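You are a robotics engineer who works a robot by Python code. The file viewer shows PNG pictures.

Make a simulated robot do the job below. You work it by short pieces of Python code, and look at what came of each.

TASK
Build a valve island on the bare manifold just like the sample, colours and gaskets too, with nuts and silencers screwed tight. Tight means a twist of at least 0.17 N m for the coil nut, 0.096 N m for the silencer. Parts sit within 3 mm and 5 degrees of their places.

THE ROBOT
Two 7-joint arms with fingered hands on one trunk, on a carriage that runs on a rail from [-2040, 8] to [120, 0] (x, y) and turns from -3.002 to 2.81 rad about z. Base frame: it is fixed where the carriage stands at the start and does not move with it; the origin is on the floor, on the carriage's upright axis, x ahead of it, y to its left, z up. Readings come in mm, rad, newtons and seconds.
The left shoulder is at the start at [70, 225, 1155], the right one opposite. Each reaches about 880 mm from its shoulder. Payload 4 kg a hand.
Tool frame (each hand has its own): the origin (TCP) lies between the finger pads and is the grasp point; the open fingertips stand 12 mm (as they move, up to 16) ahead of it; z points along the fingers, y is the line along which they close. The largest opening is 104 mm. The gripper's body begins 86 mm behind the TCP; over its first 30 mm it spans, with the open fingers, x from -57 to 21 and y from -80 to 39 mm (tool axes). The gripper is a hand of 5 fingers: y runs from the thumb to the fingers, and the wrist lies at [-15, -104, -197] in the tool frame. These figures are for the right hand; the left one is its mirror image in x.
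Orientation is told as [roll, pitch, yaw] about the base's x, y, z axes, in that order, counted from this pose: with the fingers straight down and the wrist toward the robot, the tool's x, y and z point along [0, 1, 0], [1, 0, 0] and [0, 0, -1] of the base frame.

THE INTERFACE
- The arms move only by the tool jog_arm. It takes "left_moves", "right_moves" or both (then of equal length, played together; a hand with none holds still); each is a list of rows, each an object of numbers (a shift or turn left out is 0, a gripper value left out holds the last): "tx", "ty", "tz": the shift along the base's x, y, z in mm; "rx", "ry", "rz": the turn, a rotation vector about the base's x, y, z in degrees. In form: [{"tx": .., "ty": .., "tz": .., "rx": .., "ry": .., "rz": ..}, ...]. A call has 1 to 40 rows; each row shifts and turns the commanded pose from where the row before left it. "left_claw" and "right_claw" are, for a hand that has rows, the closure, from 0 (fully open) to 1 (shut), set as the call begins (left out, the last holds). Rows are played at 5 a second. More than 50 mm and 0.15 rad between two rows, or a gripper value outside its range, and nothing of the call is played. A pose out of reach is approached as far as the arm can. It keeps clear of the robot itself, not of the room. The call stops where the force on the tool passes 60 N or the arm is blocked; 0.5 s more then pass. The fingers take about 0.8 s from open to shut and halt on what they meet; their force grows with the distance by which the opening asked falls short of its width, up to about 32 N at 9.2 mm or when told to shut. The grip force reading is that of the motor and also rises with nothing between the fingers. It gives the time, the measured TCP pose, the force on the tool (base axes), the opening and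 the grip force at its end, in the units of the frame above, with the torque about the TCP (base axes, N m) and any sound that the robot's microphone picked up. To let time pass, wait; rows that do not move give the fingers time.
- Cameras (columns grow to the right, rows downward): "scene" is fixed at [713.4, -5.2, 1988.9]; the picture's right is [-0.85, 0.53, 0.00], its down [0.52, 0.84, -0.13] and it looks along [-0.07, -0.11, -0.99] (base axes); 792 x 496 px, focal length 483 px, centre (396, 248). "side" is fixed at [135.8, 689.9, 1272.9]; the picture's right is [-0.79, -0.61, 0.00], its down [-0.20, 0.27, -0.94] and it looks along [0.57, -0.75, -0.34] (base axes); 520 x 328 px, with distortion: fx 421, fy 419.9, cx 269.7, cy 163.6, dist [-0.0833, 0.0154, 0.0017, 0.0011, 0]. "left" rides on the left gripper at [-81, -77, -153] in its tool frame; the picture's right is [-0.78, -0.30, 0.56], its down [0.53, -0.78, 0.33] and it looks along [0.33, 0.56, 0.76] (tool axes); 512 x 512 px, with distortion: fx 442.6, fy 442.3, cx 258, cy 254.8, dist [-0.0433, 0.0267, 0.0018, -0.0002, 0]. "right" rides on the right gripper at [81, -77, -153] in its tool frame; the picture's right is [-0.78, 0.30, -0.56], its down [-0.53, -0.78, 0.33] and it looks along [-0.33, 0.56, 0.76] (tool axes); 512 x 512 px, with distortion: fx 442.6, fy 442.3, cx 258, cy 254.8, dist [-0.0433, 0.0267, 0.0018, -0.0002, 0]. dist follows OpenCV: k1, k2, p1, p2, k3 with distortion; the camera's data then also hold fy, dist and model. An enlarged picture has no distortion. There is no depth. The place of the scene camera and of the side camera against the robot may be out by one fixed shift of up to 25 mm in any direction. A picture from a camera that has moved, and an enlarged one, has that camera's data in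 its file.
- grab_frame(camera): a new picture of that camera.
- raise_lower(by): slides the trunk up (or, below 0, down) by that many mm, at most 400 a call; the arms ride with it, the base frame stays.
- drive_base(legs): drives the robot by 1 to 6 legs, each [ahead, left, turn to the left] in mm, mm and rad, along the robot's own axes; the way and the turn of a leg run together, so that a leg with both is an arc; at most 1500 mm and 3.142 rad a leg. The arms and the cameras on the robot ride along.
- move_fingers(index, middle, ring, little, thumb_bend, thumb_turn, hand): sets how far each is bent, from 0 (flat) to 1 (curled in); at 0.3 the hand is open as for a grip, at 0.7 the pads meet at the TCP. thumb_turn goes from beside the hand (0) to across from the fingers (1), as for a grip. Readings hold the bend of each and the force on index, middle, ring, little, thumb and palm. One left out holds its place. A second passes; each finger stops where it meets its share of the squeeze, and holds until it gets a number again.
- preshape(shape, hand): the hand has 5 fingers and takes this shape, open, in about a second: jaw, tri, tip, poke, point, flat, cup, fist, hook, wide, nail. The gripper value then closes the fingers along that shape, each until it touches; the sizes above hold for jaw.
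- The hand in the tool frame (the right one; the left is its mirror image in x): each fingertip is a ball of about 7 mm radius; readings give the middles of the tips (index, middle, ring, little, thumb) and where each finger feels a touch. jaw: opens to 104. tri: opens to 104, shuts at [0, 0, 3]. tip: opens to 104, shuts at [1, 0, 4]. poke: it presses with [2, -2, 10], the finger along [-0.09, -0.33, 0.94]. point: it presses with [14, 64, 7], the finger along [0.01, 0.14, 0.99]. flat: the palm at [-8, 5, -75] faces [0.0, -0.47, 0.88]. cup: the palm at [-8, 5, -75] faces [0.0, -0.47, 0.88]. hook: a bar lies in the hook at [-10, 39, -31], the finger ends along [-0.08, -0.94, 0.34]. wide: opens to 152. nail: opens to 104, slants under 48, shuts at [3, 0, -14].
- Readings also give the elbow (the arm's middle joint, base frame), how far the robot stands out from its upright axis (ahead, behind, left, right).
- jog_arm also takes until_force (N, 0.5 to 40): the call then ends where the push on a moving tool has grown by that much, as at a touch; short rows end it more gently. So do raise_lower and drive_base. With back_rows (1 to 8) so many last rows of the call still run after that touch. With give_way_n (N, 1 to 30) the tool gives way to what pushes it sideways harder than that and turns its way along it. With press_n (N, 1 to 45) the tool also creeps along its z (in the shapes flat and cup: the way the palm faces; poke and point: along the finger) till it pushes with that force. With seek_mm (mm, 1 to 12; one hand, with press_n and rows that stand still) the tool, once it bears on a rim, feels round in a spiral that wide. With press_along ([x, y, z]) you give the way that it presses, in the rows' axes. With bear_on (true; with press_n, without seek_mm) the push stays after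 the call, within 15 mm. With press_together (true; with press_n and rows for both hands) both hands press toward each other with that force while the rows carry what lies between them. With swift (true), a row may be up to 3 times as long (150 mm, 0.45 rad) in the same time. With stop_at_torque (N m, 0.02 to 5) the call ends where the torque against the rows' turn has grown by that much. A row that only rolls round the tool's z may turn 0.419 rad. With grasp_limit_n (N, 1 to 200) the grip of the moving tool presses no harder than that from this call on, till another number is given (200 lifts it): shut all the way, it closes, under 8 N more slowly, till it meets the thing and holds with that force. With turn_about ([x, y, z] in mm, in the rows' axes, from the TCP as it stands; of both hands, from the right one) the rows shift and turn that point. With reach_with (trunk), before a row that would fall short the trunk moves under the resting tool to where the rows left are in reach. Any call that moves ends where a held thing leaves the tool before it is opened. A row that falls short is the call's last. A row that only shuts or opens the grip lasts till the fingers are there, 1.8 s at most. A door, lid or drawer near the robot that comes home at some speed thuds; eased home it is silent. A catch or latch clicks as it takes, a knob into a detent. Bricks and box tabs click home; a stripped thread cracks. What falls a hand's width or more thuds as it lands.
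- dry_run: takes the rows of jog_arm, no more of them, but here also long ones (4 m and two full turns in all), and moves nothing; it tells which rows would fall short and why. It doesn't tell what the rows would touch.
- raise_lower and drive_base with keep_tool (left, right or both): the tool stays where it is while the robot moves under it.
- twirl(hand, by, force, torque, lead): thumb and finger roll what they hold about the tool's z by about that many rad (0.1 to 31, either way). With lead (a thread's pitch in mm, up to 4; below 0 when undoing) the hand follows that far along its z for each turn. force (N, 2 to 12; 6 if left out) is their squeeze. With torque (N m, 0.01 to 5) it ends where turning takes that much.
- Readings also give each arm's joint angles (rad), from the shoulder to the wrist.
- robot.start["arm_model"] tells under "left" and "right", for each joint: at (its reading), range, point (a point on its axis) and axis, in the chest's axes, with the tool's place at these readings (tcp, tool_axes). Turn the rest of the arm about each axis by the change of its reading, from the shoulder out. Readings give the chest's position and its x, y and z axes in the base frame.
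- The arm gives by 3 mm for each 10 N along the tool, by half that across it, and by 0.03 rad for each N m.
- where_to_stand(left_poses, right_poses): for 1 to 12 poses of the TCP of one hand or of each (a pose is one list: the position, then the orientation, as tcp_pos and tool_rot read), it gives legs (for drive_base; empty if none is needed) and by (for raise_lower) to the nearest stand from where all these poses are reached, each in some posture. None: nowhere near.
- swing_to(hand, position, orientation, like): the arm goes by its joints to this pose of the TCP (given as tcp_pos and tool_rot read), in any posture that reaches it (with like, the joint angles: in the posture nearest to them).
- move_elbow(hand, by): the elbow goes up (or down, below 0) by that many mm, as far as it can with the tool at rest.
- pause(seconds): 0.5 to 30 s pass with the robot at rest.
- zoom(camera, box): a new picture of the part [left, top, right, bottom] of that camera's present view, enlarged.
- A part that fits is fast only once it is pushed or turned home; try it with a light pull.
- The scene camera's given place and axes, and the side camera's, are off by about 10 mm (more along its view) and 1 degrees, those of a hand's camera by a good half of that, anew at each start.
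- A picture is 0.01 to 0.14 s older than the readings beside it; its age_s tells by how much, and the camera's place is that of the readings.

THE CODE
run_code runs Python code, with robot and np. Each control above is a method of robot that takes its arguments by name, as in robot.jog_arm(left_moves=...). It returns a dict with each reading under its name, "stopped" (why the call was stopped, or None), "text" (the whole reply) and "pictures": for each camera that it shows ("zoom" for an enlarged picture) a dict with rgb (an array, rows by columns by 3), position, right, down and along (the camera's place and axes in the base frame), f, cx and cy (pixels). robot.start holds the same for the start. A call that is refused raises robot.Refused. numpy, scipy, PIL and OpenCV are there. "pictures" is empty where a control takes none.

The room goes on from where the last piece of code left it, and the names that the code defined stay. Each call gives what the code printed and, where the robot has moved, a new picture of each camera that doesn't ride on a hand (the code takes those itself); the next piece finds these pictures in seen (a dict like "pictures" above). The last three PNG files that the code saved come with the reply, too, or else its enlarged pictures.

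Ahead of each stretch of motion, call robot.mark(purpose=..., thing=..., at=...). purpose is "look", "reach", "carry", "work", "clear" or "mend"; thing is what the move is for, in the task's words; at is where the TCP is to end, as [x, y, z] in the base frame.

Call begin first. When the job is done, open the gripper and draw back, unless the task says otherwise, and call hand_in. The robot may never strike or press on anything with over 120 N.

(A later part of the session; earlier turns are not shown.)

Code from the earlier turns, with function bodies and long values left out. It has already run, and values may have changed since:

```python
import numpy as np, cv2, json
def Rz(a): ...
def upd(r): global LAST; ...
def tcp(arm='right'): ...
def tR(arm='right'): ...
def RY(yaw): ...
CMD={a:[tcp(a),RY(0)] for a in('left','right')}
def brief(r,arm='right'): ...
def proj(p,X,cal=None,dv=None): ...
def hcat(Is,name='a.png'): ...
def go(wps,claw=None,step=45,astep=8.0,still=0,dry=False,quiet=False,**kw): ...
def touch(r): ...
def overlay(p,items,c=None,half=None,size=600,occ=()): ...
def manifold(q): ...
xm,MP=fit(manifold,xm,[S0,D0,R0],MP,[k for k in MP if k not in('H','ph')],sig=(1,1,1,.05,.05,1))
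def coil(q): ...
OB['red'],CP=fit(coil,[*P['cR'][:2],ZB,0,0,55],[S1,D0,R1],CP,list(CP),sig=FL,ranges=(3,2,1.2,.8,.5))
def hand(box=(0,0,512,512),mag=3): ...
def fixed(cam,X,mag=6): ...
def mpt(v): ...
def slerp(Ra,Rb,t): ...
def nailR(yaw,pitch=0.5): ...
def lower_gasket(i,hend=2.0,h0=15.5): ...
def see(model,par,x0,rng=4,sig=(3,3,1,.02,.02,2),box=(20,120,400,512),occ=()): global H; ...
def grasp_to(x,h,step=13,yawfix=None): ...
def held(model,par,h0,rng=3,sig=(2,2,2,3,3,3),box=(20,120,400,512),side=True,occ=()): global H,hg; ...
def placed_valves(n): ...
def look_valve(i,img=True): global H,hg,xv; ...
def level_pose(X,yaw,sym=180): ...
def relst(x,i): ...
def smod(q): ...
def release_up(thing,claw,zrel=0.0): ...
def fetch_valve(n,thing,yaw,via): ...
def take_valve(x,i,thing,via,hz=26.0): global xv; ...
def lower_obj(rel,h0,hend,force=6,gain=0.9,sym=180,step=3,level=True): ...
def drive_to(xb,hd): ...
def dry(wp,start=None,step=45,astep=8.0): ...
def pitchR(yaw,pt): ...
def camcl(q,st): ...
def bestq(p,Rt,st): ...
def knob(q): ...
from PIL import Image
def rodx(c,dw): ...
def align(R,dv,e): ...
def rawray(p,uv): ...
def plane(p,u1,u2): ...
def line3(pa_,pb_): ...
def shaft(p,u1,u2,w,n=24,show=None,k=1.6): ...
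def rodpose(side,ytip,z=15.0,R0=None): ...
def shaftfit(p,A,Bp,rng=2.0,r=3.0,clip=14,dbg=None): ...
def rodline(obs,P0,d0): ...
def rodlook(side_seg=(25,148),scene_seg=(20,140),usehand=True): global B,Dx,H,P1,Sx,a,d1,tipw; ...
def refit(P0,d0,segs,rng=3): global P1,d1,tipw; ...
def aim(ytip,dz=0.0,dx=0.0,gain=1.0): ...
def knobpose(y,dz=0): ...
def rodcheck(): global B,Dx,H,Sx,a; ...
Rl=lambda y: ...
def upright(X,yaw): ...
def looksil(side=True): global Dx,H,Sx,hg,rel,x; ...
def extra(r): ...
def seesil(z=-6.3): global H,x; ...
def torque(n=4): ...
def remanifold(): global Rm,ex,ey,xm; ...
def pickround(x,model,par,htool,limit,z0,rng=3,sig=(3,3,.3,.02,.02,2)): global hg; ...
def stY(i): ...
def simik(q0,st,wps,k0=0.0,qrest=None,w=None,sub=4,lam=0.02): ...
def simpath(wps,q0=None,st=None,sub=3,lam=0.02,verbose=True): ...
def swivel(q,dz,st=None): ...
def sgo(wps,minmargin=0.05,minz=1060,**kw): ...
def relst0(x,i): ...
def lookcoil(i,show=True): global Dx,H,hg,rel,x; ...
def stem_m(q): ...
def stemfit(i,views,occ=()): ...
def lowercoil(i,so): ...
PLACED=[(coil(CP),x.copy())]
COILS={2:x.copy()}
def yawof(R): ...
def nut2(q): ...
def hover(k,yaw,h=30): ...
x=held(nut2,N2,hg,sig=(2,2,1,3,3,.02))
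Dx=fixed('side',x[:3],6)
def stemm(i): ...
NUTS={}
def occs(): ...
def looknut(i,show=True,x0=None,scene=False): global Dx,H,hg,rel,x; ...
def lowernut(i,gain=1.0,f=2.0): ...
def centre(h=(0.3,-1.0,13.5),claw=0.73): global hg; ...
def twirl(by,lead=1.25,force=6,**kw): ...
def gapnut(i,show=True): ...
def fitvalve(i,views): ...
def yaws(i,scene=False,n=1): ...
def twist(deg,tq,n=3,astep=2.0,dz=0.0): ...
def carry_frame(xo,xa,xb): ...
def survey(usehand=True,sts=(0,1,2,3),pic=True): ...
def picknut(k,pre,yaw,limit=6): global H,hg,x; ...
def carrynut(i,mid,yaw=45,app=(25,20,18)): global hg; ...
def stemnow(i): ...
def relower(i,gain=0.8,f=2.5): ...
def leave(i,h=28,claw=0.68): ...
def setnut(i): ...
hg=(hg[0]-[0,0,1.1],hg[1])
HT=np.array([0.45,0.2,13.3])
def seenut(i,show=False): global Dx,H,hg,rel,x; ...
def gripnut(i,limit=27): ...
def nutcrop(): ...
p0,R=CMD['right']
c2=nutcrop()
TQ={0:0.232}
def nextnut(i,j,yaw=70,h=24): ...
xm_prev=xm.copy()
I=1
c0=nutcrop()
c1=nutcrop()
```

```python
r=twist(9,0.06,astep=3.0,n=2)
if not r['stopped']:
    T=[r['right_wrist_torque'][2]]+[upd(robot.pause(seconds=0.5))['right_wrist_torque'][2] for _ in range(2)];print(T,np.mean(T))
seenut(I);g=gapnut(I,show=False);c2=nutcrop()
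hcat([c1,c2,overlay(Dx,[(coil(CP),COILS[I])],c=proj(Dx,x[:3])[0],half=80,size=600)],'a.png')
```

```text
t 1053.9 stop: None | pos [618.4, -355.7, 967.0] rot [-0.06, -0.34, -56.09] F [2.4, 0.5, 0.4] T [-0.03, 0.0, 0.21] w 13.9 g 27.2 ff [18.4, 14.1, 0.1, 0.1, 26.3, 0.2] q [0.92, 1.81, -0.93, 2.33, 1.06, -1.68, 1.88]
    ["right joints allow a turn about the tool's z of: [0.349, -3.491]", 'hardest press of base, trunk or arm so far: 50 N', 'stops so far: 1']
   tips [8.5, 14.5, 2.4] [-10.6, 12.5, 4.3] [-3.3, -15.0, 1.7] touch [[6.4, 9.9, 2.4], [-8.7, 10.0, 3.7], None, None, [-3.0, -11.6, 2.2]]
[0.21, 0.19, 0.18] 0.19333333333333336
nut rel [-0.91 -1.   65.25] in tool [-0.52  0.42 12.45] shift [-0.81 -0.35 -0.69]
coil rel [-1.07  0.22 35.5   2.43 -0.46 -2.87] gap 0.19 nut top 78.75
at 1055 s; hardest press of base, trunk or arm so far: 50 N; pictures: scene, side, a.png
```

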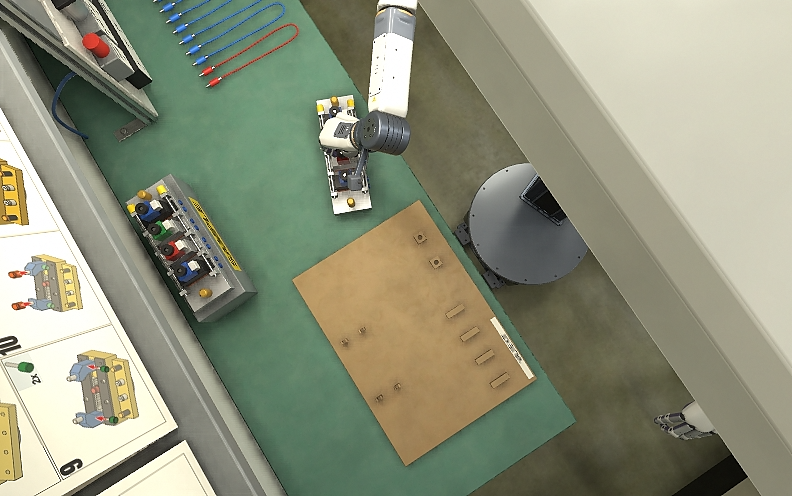

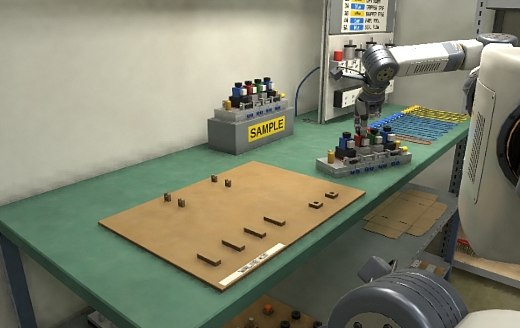

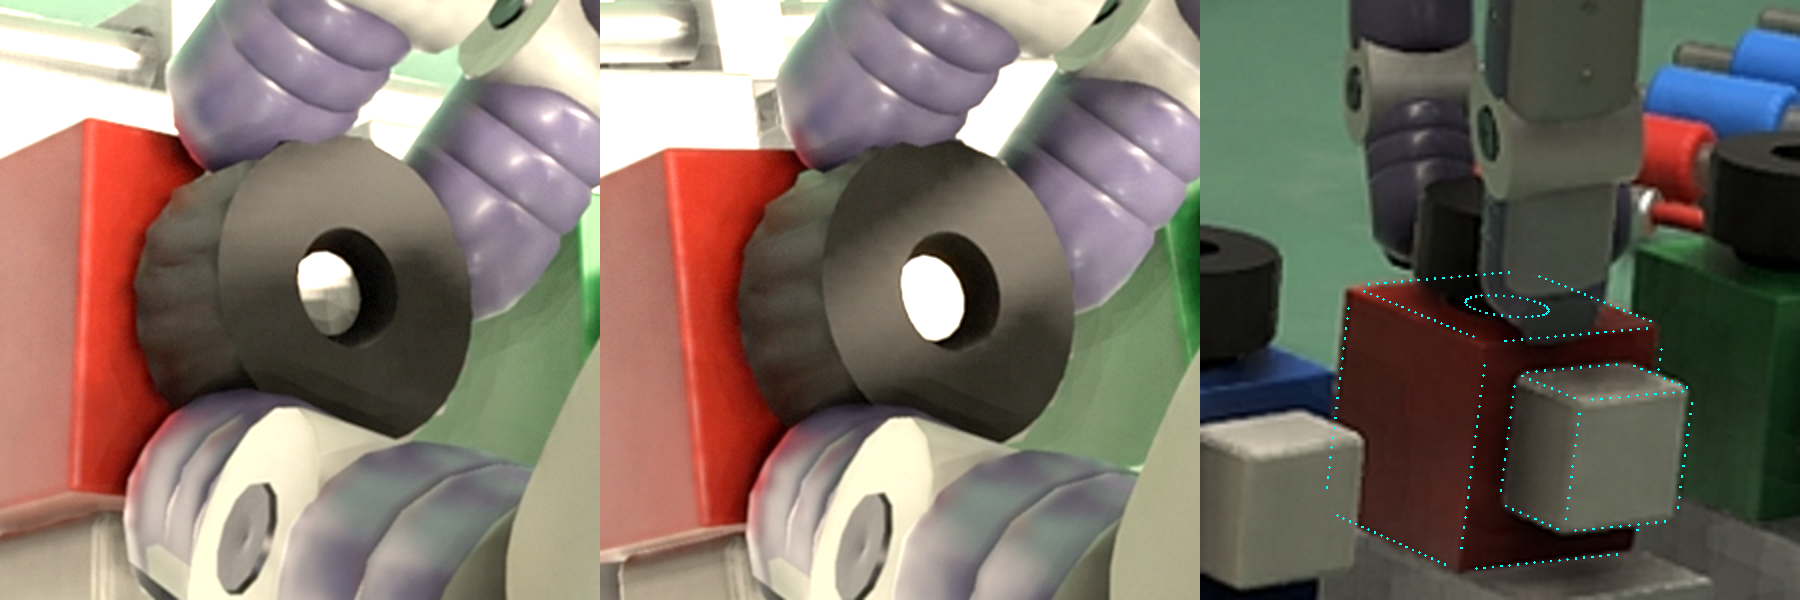

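```python
r=go([],still=3,claw=1.0,grasp_limit_n=200);touch(r)
r=twist(12,0.07,astep=2.0,n=3)
if r and not r['stopped']:
    T=[r['right_wrist_torque'][2]]+[upd(robot.pause(seconds=0.5))['right_wrist_torque'][2] for _ in range(3)];print(T,np.mean(T))
seenut(I);g=gapnut(I,show=False);c3=nutcrop()
hcat([c2,c3,overlay(Dx,[(coil(CP),COILS[I])],c=proj(Dx,x[:3])[0],half=80,size=600)],'a.png')
```

```text
t 1055.7 stop: None | pos [616.9, -356.8, 967.2] rot [-0.23, -0.29, -56.32] F [0.0, -0.9, 0.0] T [0.0, -0.01, 0.06] w 12.0 g 32.0 ff [18.5, 11.4, 0.1, 0.1, 29.7, 0.0] q [0.92, 1.81, -0.93, 2.33, 1.06, -1.69, 1.89]
    ["right joints allow a turn about the tool's z of: [0.349, -3.491]", 'hardest press of base, trunk or arm so far: 50 N', 'stops so far: 1']
   tips [11.1, 12.5, 2.2] [-8.0, 12.9, 3.4] [0.0, -16.2, 3.4] touch [[9.6, 10.0, 3.3], [-4.8, 8.6, 4.2], None, None, [0.4, -11.2, 3.2]]
t 1057.0 stop: stopped in row 5 (right hand): the torque grew by the amount asked; the commanded pose is now the measured one | pos [617.1, -357.0, 966.0] rot [0.23, -0.06, -61.25] F [2.8, -0.9, 0.0] T [0.02, 0.01, 0.25] w 13.8 g 32.1 ff [24.0, 11.4, 0.1, 0.0, 29.8, 0.0] q [0.91, 1.77, -0.91, 2.31, 1.08, -1.76, 1.96]
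    ["right joints allow a turn about the tool's z of: [0.349, -3.665]", 'hardest press of base, trunk or arm so far: 50 N', 'stops so far: 1', 'stopped in row 5 (right hand): the torque grew by the amount asked; the commanded pose is now the measured one']
   tips [1.9, 16.1, 3.5] [-13.4, 10.4, 2.9] [0.7, -16.8, 2.6] touch [[0.6, 12.3, 3.9], [-8.9, 8.4, 2.8], None, None, [1.0, -11.3, 2.8]]
   torque [0.25, 0.05, -0.03, -0.12] mean 0.038 [-1.46, -0.57, 0.68]
    ['hardest press of base, trunk or arm so far: 50 N', 'stops so far: 1']
nut rel [ 0.74  1.94 65.3 ] in tool [ 3.8   0.1  12.45] shift [-1.62  0.24 -0.6 ]
coil rel [ 0.16  1.51 35.32 -0.45  0.54 -0.68] gap 0.42 nut top 78.80
at 1059 s; hardest press of base, trunk or arm so far: 50 N; pictures: scene, side, a.png
```

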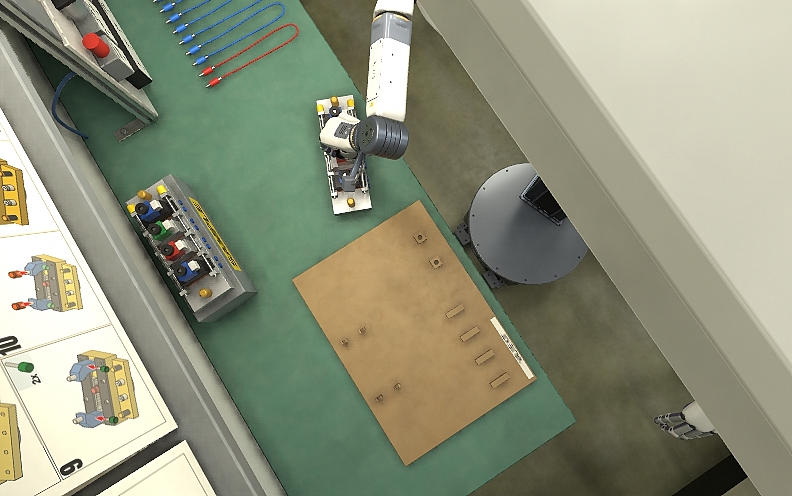

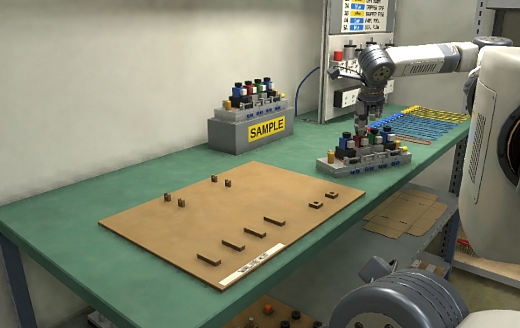

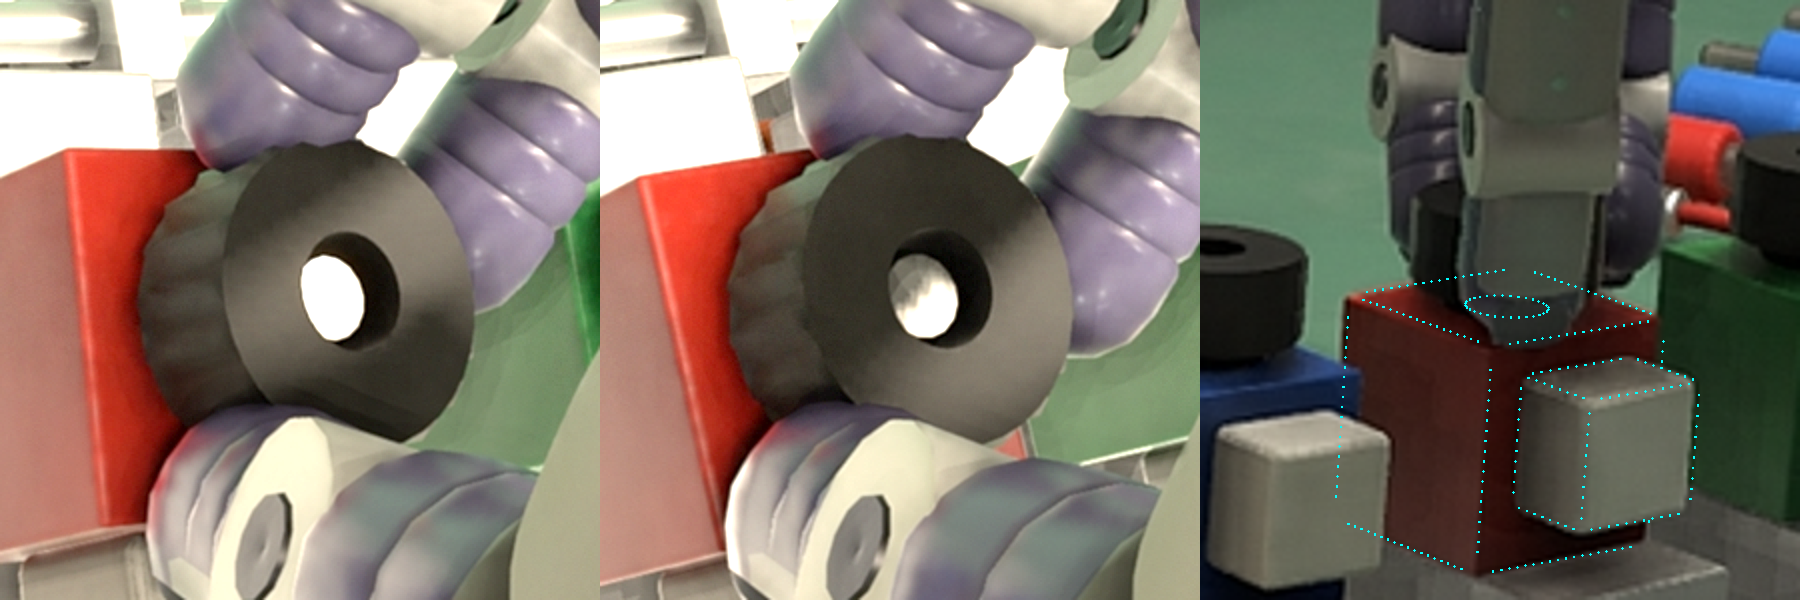

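```python
robot.mark(purpose="mend",thing="coil nut on station 2",at=list(map(float,tcp())))
r=go([],still=3,claw=0.70,grasp_limit_n=200);touch(r)
CMD['right']=[tcp(),tR()]
xm_prev=xm.copy();remanifold()
for k in COILS: COILS[k]=carry_frame(COILS[k],xm_prev,xm)
for k in NUTS: NUTS[k]=carry_frame(NUTS[k],xm_prev,xm)
survey(pic=True)
seenut(1)
```

```text
t 1060.4 stop: None | pos [618.5, -357.4, 965.8] rot [0.06, -0.11, -61.71] F [0.8, -0.3, -0.8] T [0.0, -0.02, 0.02] w 31.6 g 0.1 ff [0.0, 0.0, 0.1, 0.1, 0.0, 0.1] q [0.91, 1.77, -0.91, 2.31, 1.08, -1.77, 1.97]
    ["right joints allow a turn about the tool's z of: [0.349, -3.665]", 'hardest press of base, trunk or arm so far: 50 N', 'stops so far: 1']
   tips [9.2, 22.2, 3.8] [-8.3, 22.1, 3.7] [0.1, -23.9, 2.9] touch None
manifold [ 608.24 -379.35  888.93   -0.     -0.06  -23.02] moved [-0.01  0.02  0.   -0.   -0.    0.01]
st1 coil [ 0.1   0.11 35.03  0.6  -0.73 -1.32] valve [ 0.16  0.16  2.94 -0.22 -0.3  -1.32] nut [-0.1   0.2  65.08] top 78.58
st2 coil [ 0.12  0.65 35.11 -0.56 -0.22 -0.64] valve [0.12 0.44 3.38 0.05 0.33 0.02] nut [ 0.16  0.22 64.93] top 78.43
st3 coil [-0.29  1.45 35.31  0.27 -0.66  0.13] valve [ 0.45 -0.46  2.38  0.78  0.89 -1.57] nut [-0.59  0.16 65.36] top 78.86
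st4 coil [-0.03  1.17 35.12 -0.63 -0.57 -1.64] valve [-0.06  0.95  3.59  0.06 -0.9  -0.7 ] nut [-0.09  0.09 65.03] top 78.53
nut rel [ 0.35  0.27 64.95] in tool [ 1.82  0.9  12.8 ] shift [-1.78  0.38 -0.44]
at 1060 s; hardest press of base, trunk or arm so far: 50 N; pictures: scene, side, a.png
```

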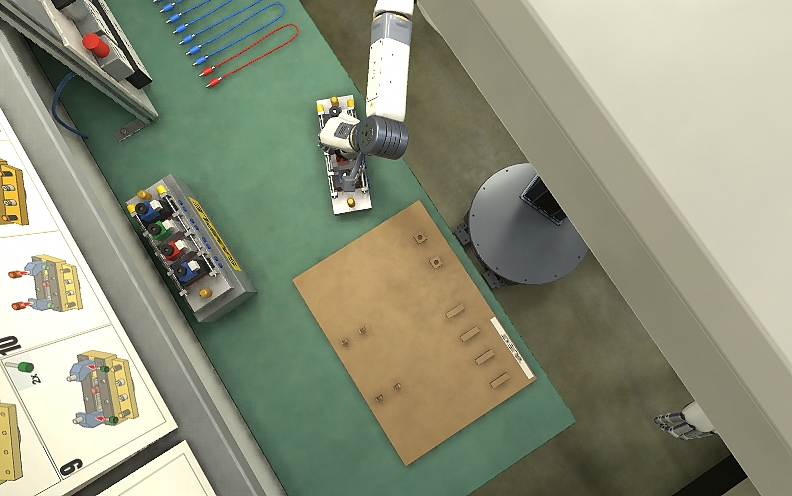

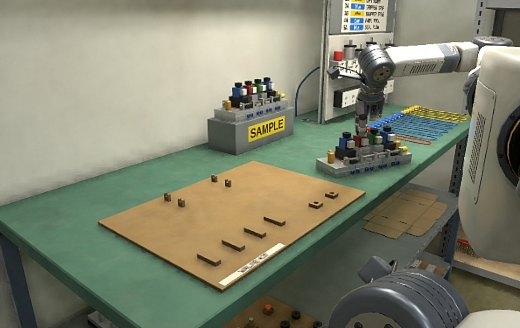

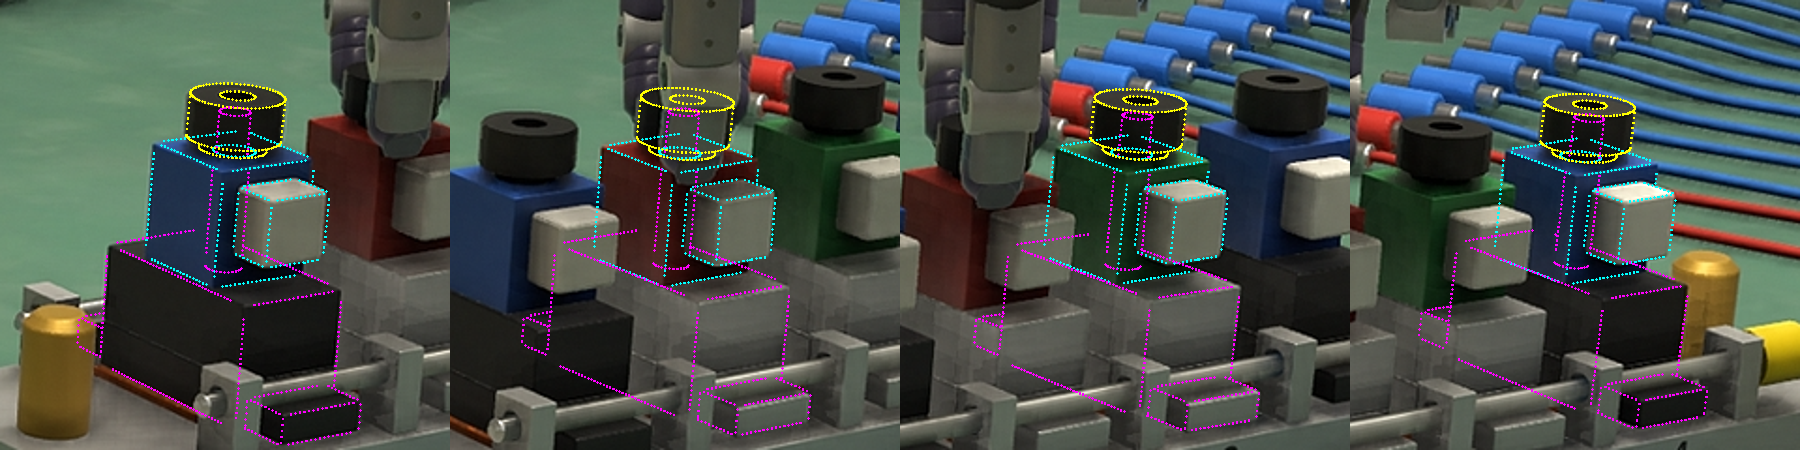

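```python
def regrip(i,yaw,limit=26):
    p0,R=CMD['right'];Rn=RY(yaw);c=p0+R@hg[0]
    r=sgo([(c-Rn@HT,Rn)],astep=8,until_force=4,quiet=True)
    if r['stopped']: brief(r);return None
    seenut(i);p0,R=CMD['right'];d=R@(hg[0]-HT)
    if np.abs(d).max()>0.9: r=go([(p0+d*0.75,R)],quiet=True);seenut(i)
    r=go([],still=4,claw=1.0,grasp_limit_n=limit);touch(r);seenut(i,show=True);return r
r=regrip(1,22)
```

```text
margin 0.15 (j4 row 4/11) end [ 1.03  2.14 -1.21  2.16  1.74 -0.68  0.02] elbow end [ 235. -514. 1236.] z min 1198 max 1248 cam 109.0 err 0.0
   elbow [234.2, -513.0, 1239.5] dq 0.01
nut rel [ 0.31  0.11 65.03] in tool [ 0.9 -1.3 13. ] shift [-0.32 -1.27 -0.8 ]
nut rel [ 0.33  0.09 65.03] in tool [ 0.1  -0.83 12.91] shift [-0.74 -0.75 -0.99]
t 1065.2 stop: None | pos [617.6, -357.0, 967.2] rot [-0.06, -0.17, 22.0] F [-0.3, 0.4, -0.9] T [0.01, -0.05, -0.01] w 13.8 g 25.2 ff [12.9, 12.0, 0.0, 0.1, 24.4, 0.0] q [1.02, 2.15, -1.2, 2.17, 1.74, -0.67, 0.03]
    ["right joints allow a turn about the tool's z of: [1.745, -2.094]", 'hardest press of base, trunk or arm so far: 50 N', 'stops so far: 1']
   tips [9.3, 15.3, 3.7] [-9.0, 13.7, 4.0] [0.3, -15.1, 3.6] touch [[7.0, 10.7, 4.1], [-5.8, 10.8, 4.7], None, None, [0.4, -10.9, 3.0]]
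nut rel [ 0.55  1.19 65.11] in tool [ 0.64  0.73 12.42] shift [ 0.66  0.58 -0.29]
at 1065 s; hardest press of base, trunk or arm so far: 50 N; pictures: scene, side, a.png
```

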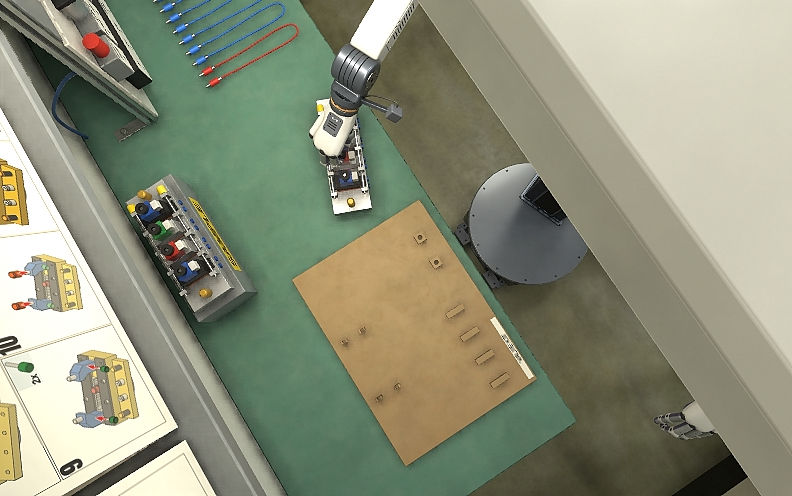

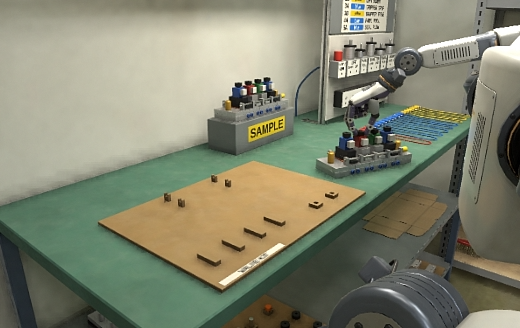

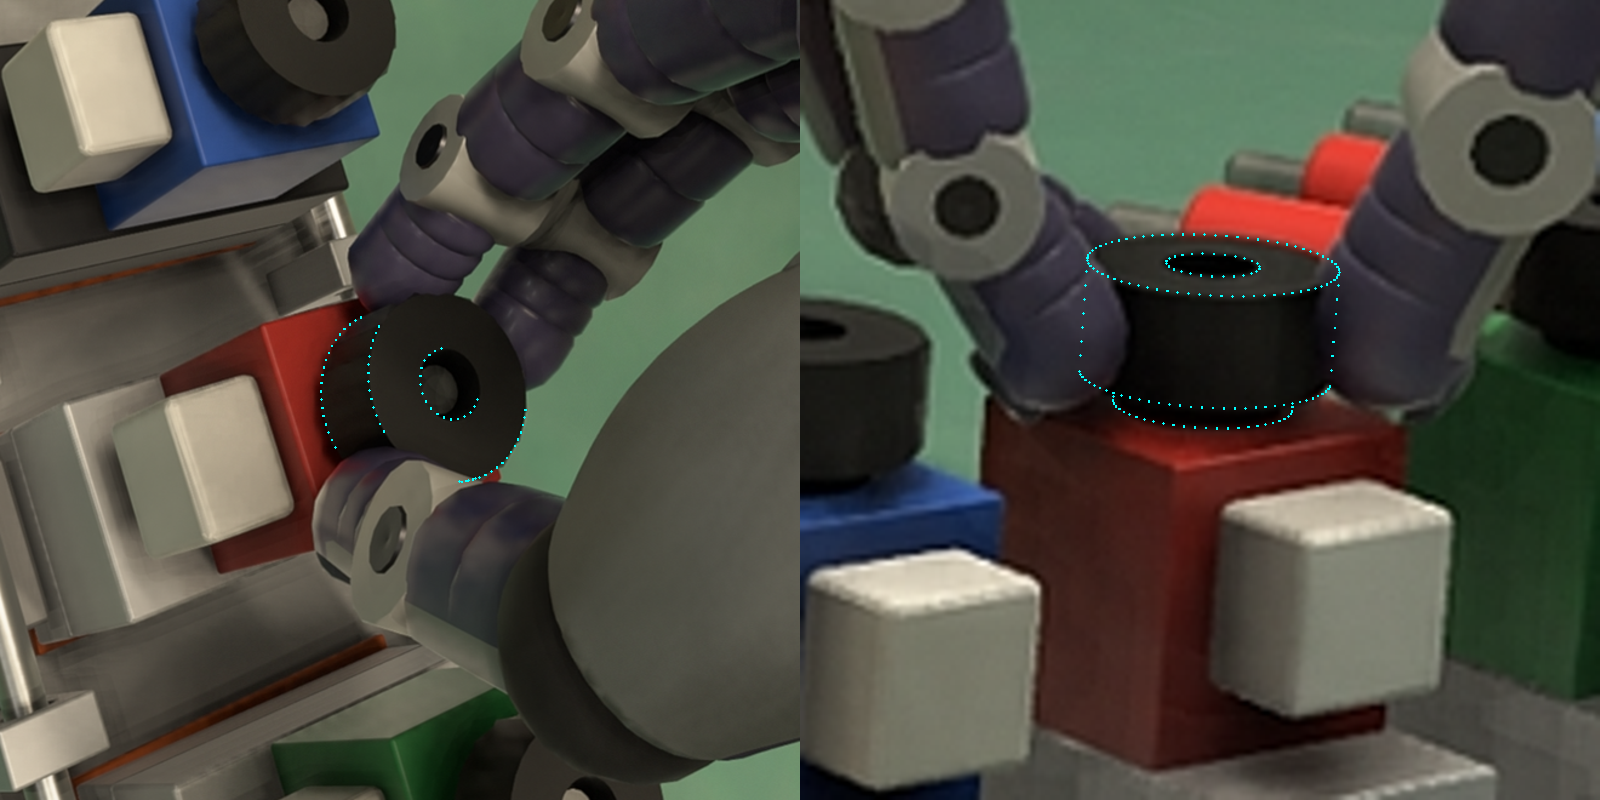

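```python
robot.mark(purpose="work",thing="coil nut on station 2",at=list(map(float,tcp())))
c0=nutcrop()
r=twist(45,0.205,astep=3.0,dz=0.0,n=2)
seenut(I);g=gapnut(I,show=False);c1=nutcrop()
hcat([c0,c1,overlay(Dx,[(coil(CP),COILS[I])],c=proj(Dx,x[:3])[0],half=80,size=600)],'a.png')
```

```text
t 1067.9 stop: stopped in row 8 (right hand): the torque grew by the amount asked; the commanded pose is now the measured one | pos [618.8, -355.3, 967.9] rot [-0.06, -0.52, 1.43] F [0.4, 1.2, -0.1] T [0.0, -0.02, 0.15] w 12.9 g 26.1 ff [16.0, 15.9, 0.0, 0.0, 24.4, 0.1] q [0.93, 2.17, -1.13, 2.28, 1.32, -0.72, 0.75]
    ["right joints allow a turn about the tool's z of: [1.396, -2.618]", 'hardest press of base, trunk or arm so far: 50 N', 'stops so far: 1', 'stopped in row 8 (right hand): the torque grew by the amount asked; the commanded pose is now the measured one']
   tips [8.8, 12.2, 3.7] [-8.1, 15.0, 4.1] [-2.1, -14.7, 3.2] touch [[6.9, 10.7, 4.2], [-7.1, 12.3, 3.5], None, None, [-1.8, -10.6, 3.0]]
   torque [0.15, 0.17, 0.22] mean 0.180 [0.05, 1.1, -0.23]
    ['hardest press of base, trunk or arm so far: 50 N', 'stops so far: 1']
nut rel [ 0.94 -0.19 65.32] in tool [-0.64  0.39 12.67] shift [0.24 1.03 0.06]
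coil rel [ 0.77  0.5  35.56  0.2  -0.66 -2.54] gap 0.21 nut top 78.82
at 1069 s; hardest press of base, trunk or arm so far: 50 N; pictures: scene, side, a.png
```

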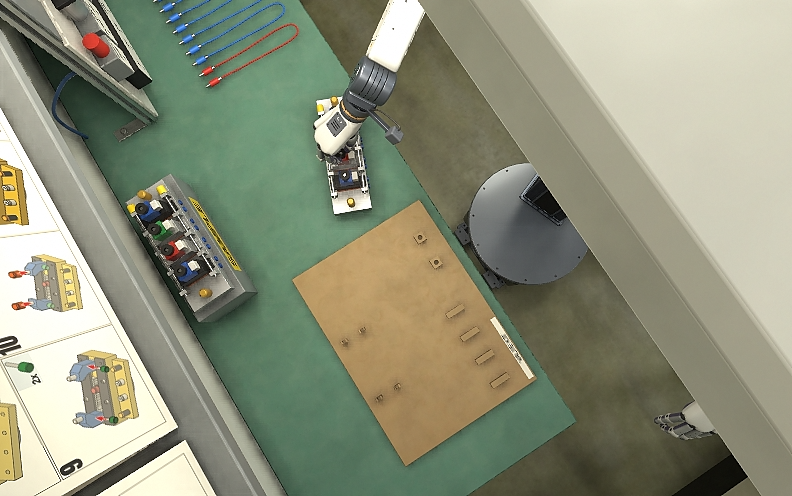

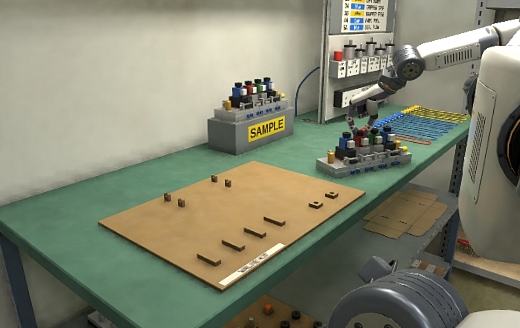

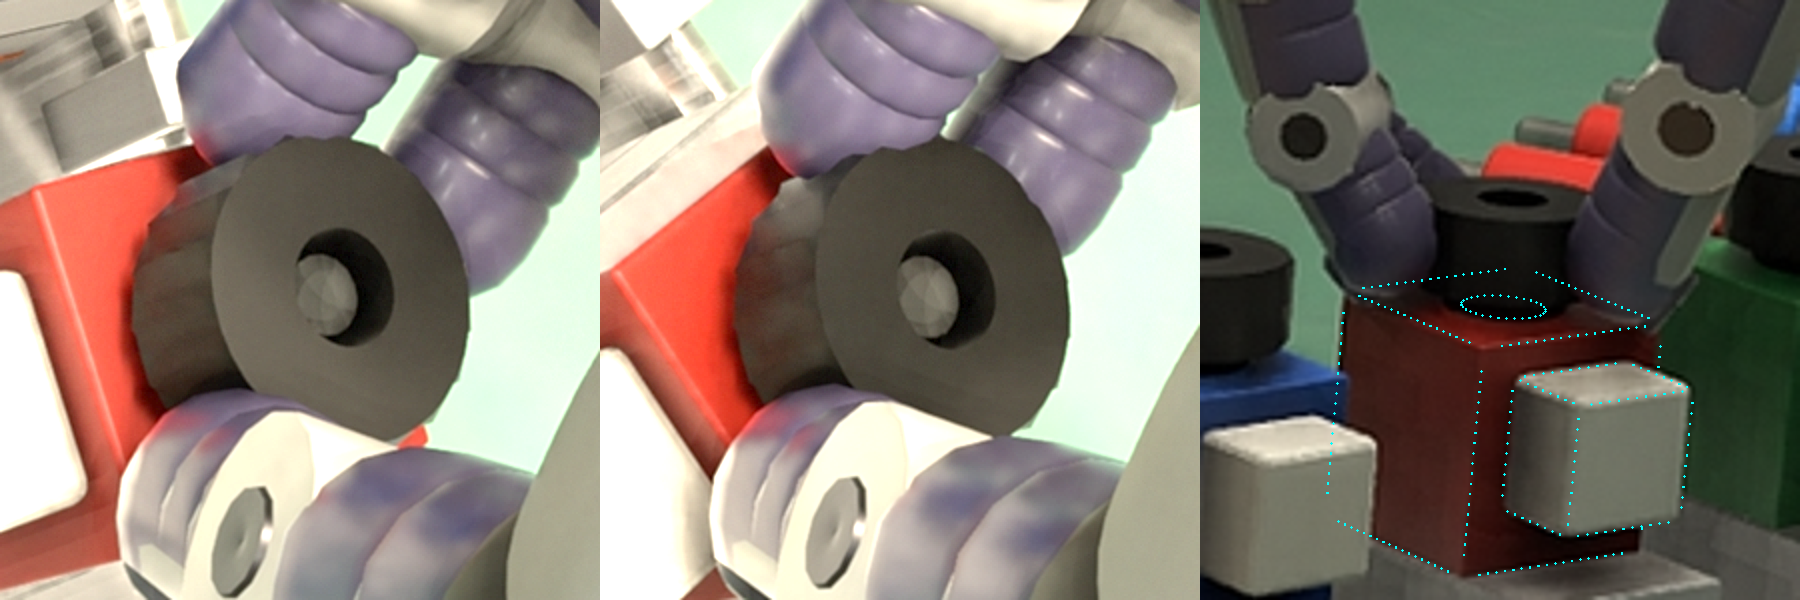

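```python
def held_torque(r,n=3):
    T=[r['right_wrist_torque'][2]]+[upd(robot.pause(seconds=0.5))['right_wrist_torque'][2] for _ in range(n)];print(T,'mean %.3f'%np.mean(T));return np.mean(T)
r=twist(12,0.07,astep=3.0,n=3)
if not r['stopped']: held_torque(r)
seenut(I);g=gapnut(I,show=False);c2=nutcrop()
hcat([c1,c2,overlay(Dx,[(coil(CP),COILS[I])],c=proj(Dx,x[:3])[0],half=80,size=600)],'a.png')
```

```text
t 1070.1 stop: None | pos [624.0, -356.7, 968.7] rot [0.29, -0.97, -10.83] F [10.8, 1.1, -0.3] T [0.03, -0.05, 0.08] w 6.5 g 25.9 ff [0.0, 10.3, 0.0, 0.0, 0.1, 0.1] q [0.92, 2.13, -1.09, 2.33, 1.15, -0.88, 1.09]
    ["right joints allow a turn about the tool's z of: [1.222, -2.793]", 'hardest press of base, trunk or arm so far: 50 N', 'stops so far: 1']
   tips [6.5, 8.4, 3.1] [-9.1, 9.9, 3.1] [8.7, 4.5, -3.1] touch [None, [-9.4, 4.6, 3.7], None, None, None]
[0.08, 0.04, 0.05, 0.1] mean 0.068
nut rel [ 0.27  1.73 66.21] in tool [-0.05 -5.47 13.13] shift [ 0.51  0.67 -0.55]
coil rel [-0.58  3.12 36.73  4.14 -1.18 -1.19] gap -0.08 nut top 79.71
at 1072 s; hardest press of base, trunk or arm so far: 50 N; pictures: scene, side, a.png
```

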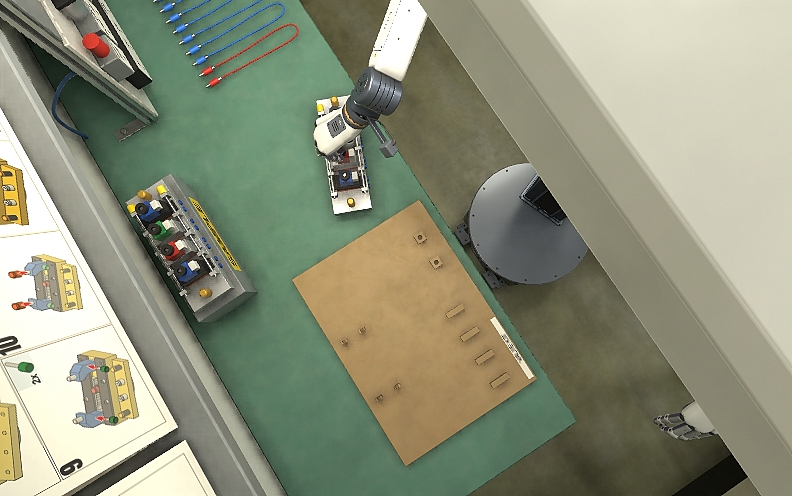

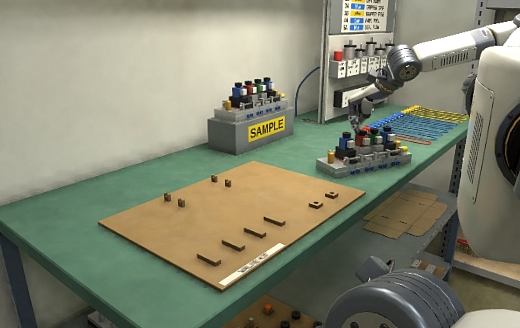

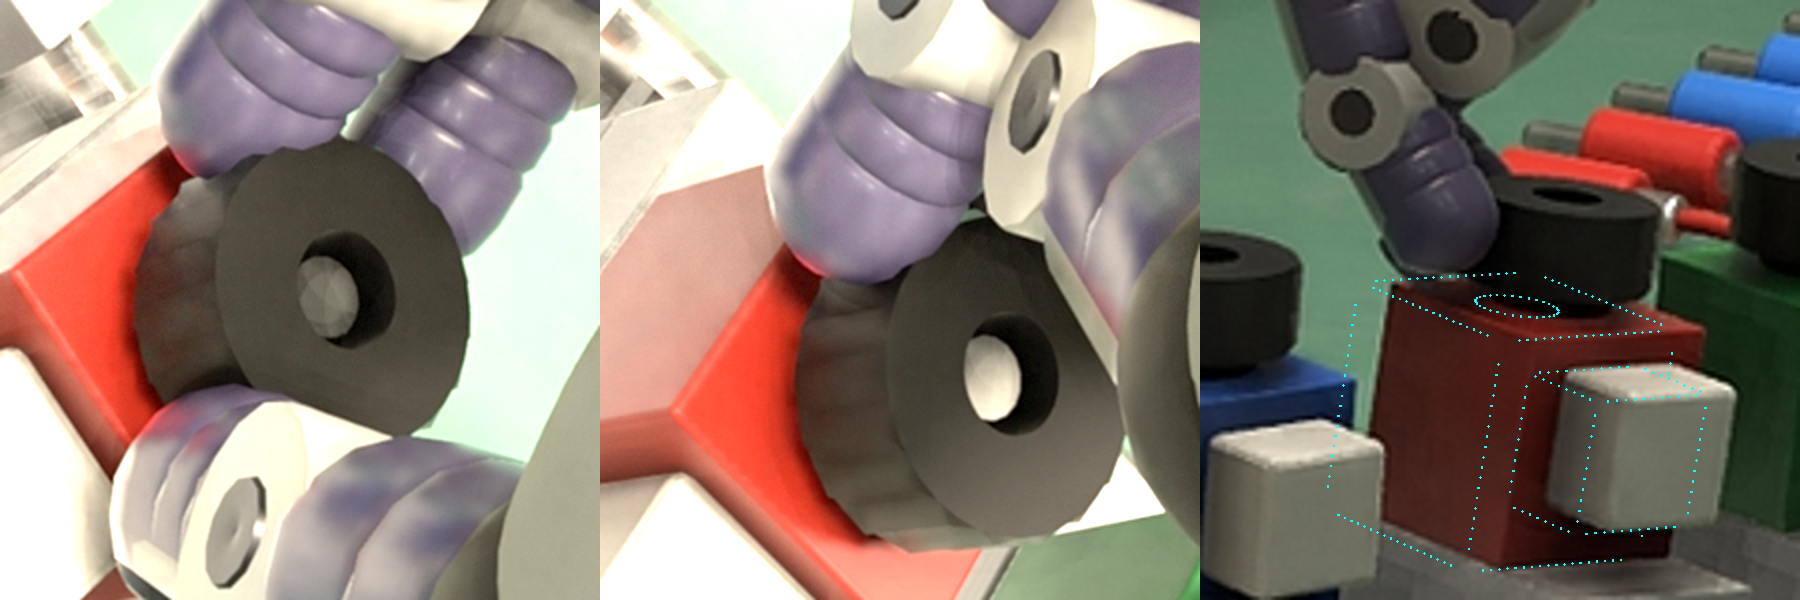

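```python
CMD['right']=[tcp(),tR()]
p0,R=CMD['right'];ey_=R[:,1]*[1,1,0]
robot.mark(purpose="mend",thing="coil nut on station 2",at=list(map(float,p0+ey_*7+[0,0,28])))
r=go([(p0+ey_*4+[0,0,1],R),(p0+ey_*7+[0,0,6],R),(p0+ey_*7+[0,0,28],R)],step=8,claw=0.96,grasp_limit_n=4);touch(r)
xm_prev=xm.copy();remanifold()
Dv=fixed('side',mpt((0,0,40)),4);Hh=hand((0,120,392,512),3)
hcat([overlay(Dv,[(manifold(MP),xm)],c=proj(Dv,mpt((0,0,40)))[0],half=160,size=900),Image.fromarray(np.array(Hh['rgb'])).resize((900,900))],'a.png')
```

```text
t 1073.8 stop: None | pos [625.1, -358.2, 994.6] rot [0.0, -0.52, -11.23] F [0.3, 0.9, -0.5] T [0.0, 0.05, 0.01] w 3.3 g 0.0 ff [0.1, 0.1, 0.1, 0.0, 0.0, 0.0] q [0.92, 2.13, -1.0, 2.3, 1.26, -0.94, 1.03]
    ["right joints allow a turn about the tool's z of: [1.047, -2.618]", 'hardest press of base, trunk or arm so far: 50 N', 'stops so far: 1']
   tips [8.0, 1.0, 1.2] [-10.1, 7.0, 2.9] [1.0, 13.5, -5.8] touch None
manifold [ 608.2  -379.33  888.93   -0.     -0.06  -23.02] moved [-0.04  0.02  0.   -0.    0.   -0.  ]
at 1074 s; hardest press of base, trunk or arm so far: 50 N; pictures: scene, side, a.png
```

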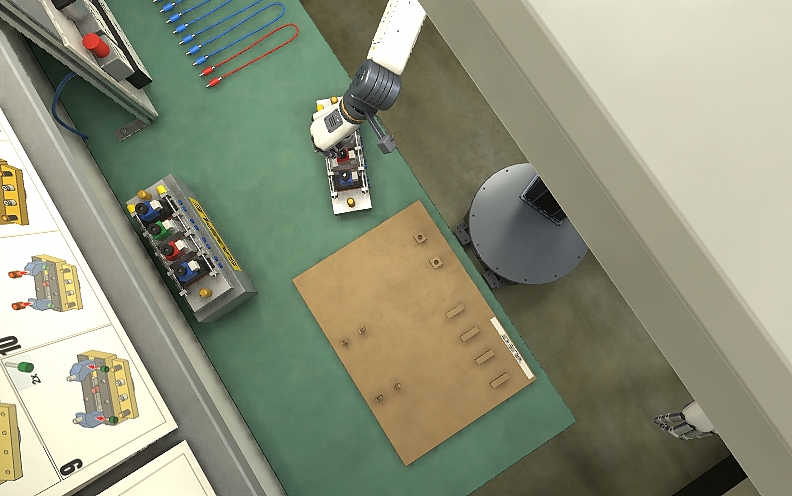

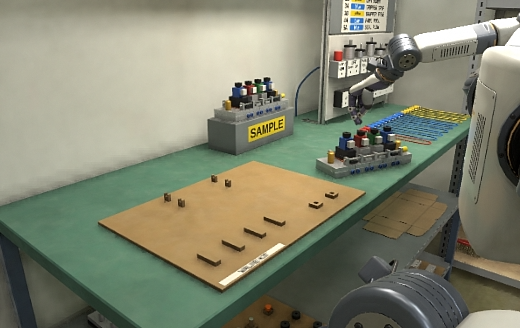

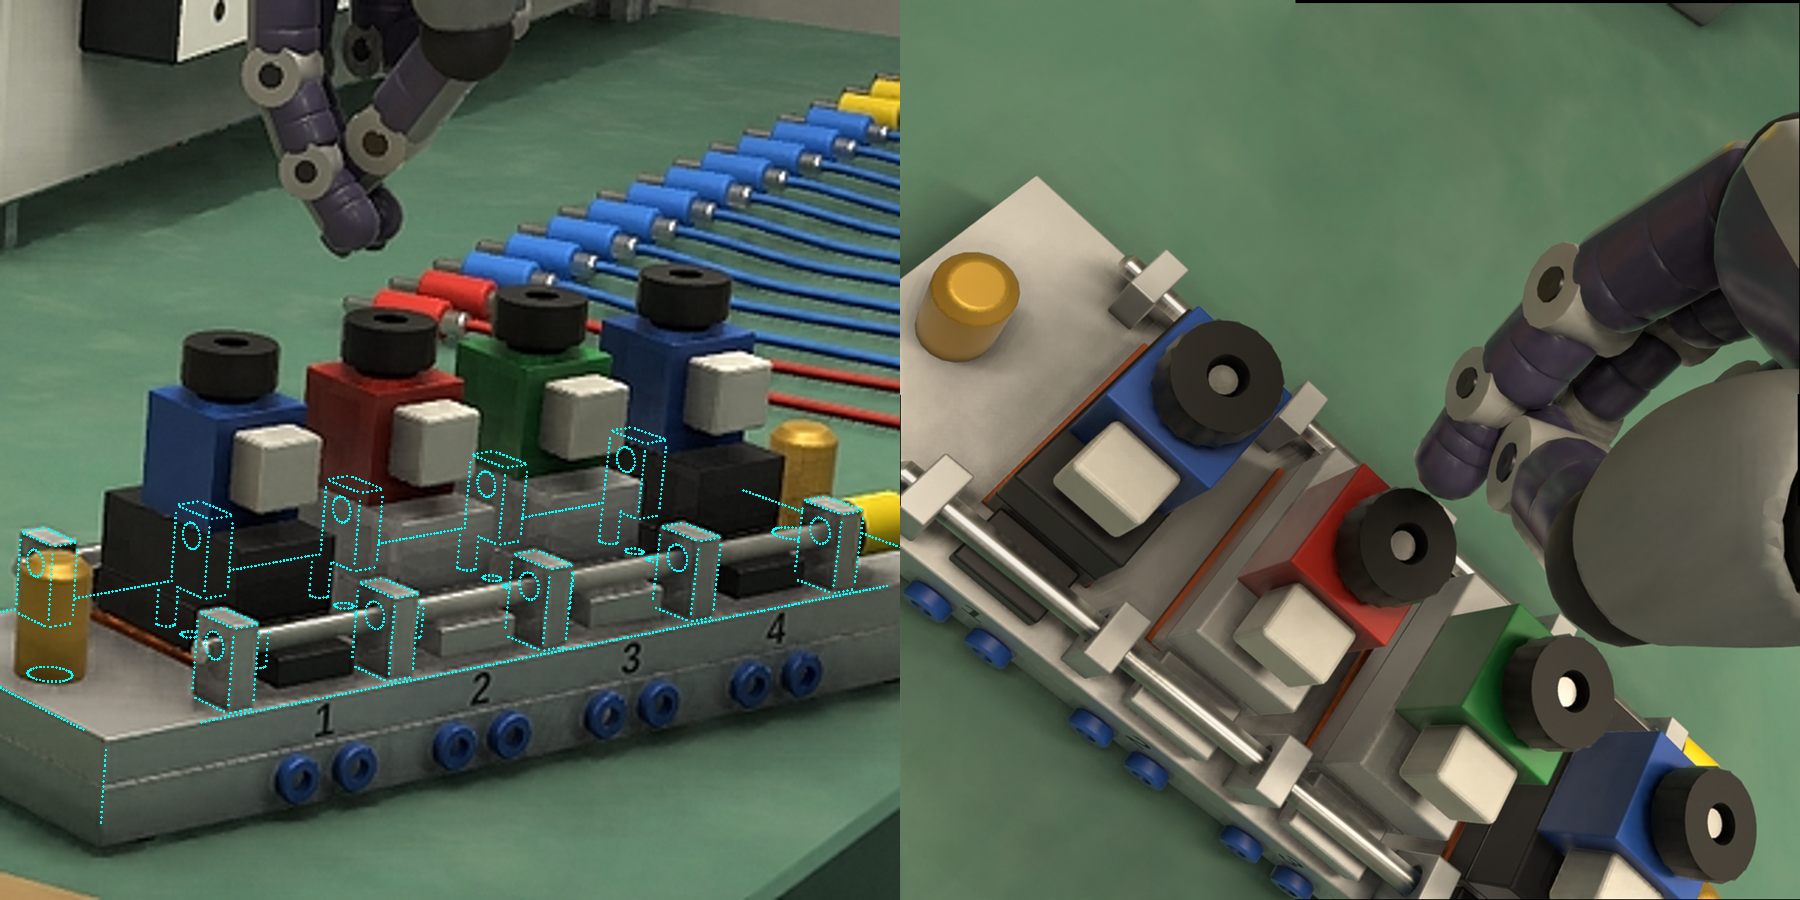

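```python
TQ[1]=0.205
HT=np.array([0.45,0.2,12.5])
p0,R=CMD['right'];j=2;Rn=RY(80);pt=NUTS[j][:3]-Rn@HT
wp=[((p0+pt)/2+[0,0,18],RY(35)),(pt+[0,0,23],Rn)]
m,q1,E=simpath(wp)
for d in (100,120,140): simpath([(pt,Rn),(pt,RY(80-d/2)),(pt,RY(80-d))],q1)
robot.mark(purpose="reach",thing="coil nut on station 3",at=list(map(float,pt)))
r=sgo(wp,step=14,astep=8,claw=0.70,grasp_limit_n=200);touch(r)
COILS[1]=np.r_[mpt((0,stY(1)+0.3,34.9)),0,0,xm[5]-2];NUTS[1]=np.r_[mpt((0,stY(1),65)),0,0,0];PLACED[:]=[(coil(CP),v) for v in COILS.values()]
survey(pic=True)
```

```text
margin 0.25 (j4 row 1/12) end [ 1.32  1.95 -1.29  1.71  2.29 -1.42 -1.31] elbow end [ 275. -526. 1174.] z min 1174 max 1254 cam 64.0 err 0.0
margin 0.20 (j4 row 15/15) end [ 0.81  2.27 -1.11  2.31  1.16 -0.78  1.19] elbow end [ 222. -492. 1290.] z min 1173 max 1296 cam 109.0 err 0.1
margin 0.17 (j4 row 17/17) end [ 0.78  2.18 -1.01  2.34  1.09 -1.11  1.6 ] elbow end [ 251. -499. 1278.] z min 1173 max 1296 cam 110.0 err 0.1
margin 0.17 (j4 row 17/19) end [ 0.71  2.05 -0.87  2.32  1.13 -1.43  1.91] elbow end [ 290. -506. 1259.] z min 1173 max 1297 cam 110.0 err 0.1
margin 0.25 (j4 row 1/12) end [ 1.32  1.95 -1.29  1.71  2.29 -1.42 -1.31] elbow end [ 275. -526. 1174.] z min 1174 max 1254 cam 64.0 err 0.0
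t 1076.6 stop: None | pos [593.9, -401.3, 986.4] rot [-0.06, 0.52, 79.76] F [0.4, -0.5, 0.3] T [-0.02, -0.01, 0.01] w 30.7 g 0.1 ff [0.0, 0.1, 0.0, 0.0, 0.0, 0.0] q [1.31, 1.98, -1.3, 1.74, 2.29, -1.4, -1.32]
    ["right joints allow a turn about the tool's z of: [4.538, -1.047]", 'hardest press of base, trunk or arm so far: 50 N', 'stops so far: 1']
   elbow [268.8, -524.4, 1179.1] dq 0.03
   tips [9.2, 21.8, 4.0] [-8.7, 21.7, 3.6] [0.4, -24.3, 2.6] touch None
st1 coil [ 0.41  0.12 34.82  0.22 -0.33 -1.32] valve [ 0.19  0.05  2.82  0.7  -0.15 -1.38] nut [ 0.45  0.04 64.96] top 78.46
st2 coil [-0.49  0.22 34.86 -0.11 -0.19 -1.48] valve [-0.58  0.02  3.38  0.09  0.3  -0.42] nut [-0.22 -0.17 65.  ] top 78.50
st3 coil [-0.05  0.15 35.06 -0.99 -0.71 -1.69] valve [-0.63 -0.49  3.48 -1.24  0.31 -1.47] nut [-0.42 -0.28 65.09] top 78.59
st4 coil [-0.13  0.49 34.85  0.17 -0.18 -2.31] valve [-0.32  0.07  2.49  0.15  0.46 -0.29] nut [-0.28  0.05 64.96] top 78.46
at 1077 s; hardest press of base, trunk or arm so far: 50 N; pictures: scene, side, a.png
```

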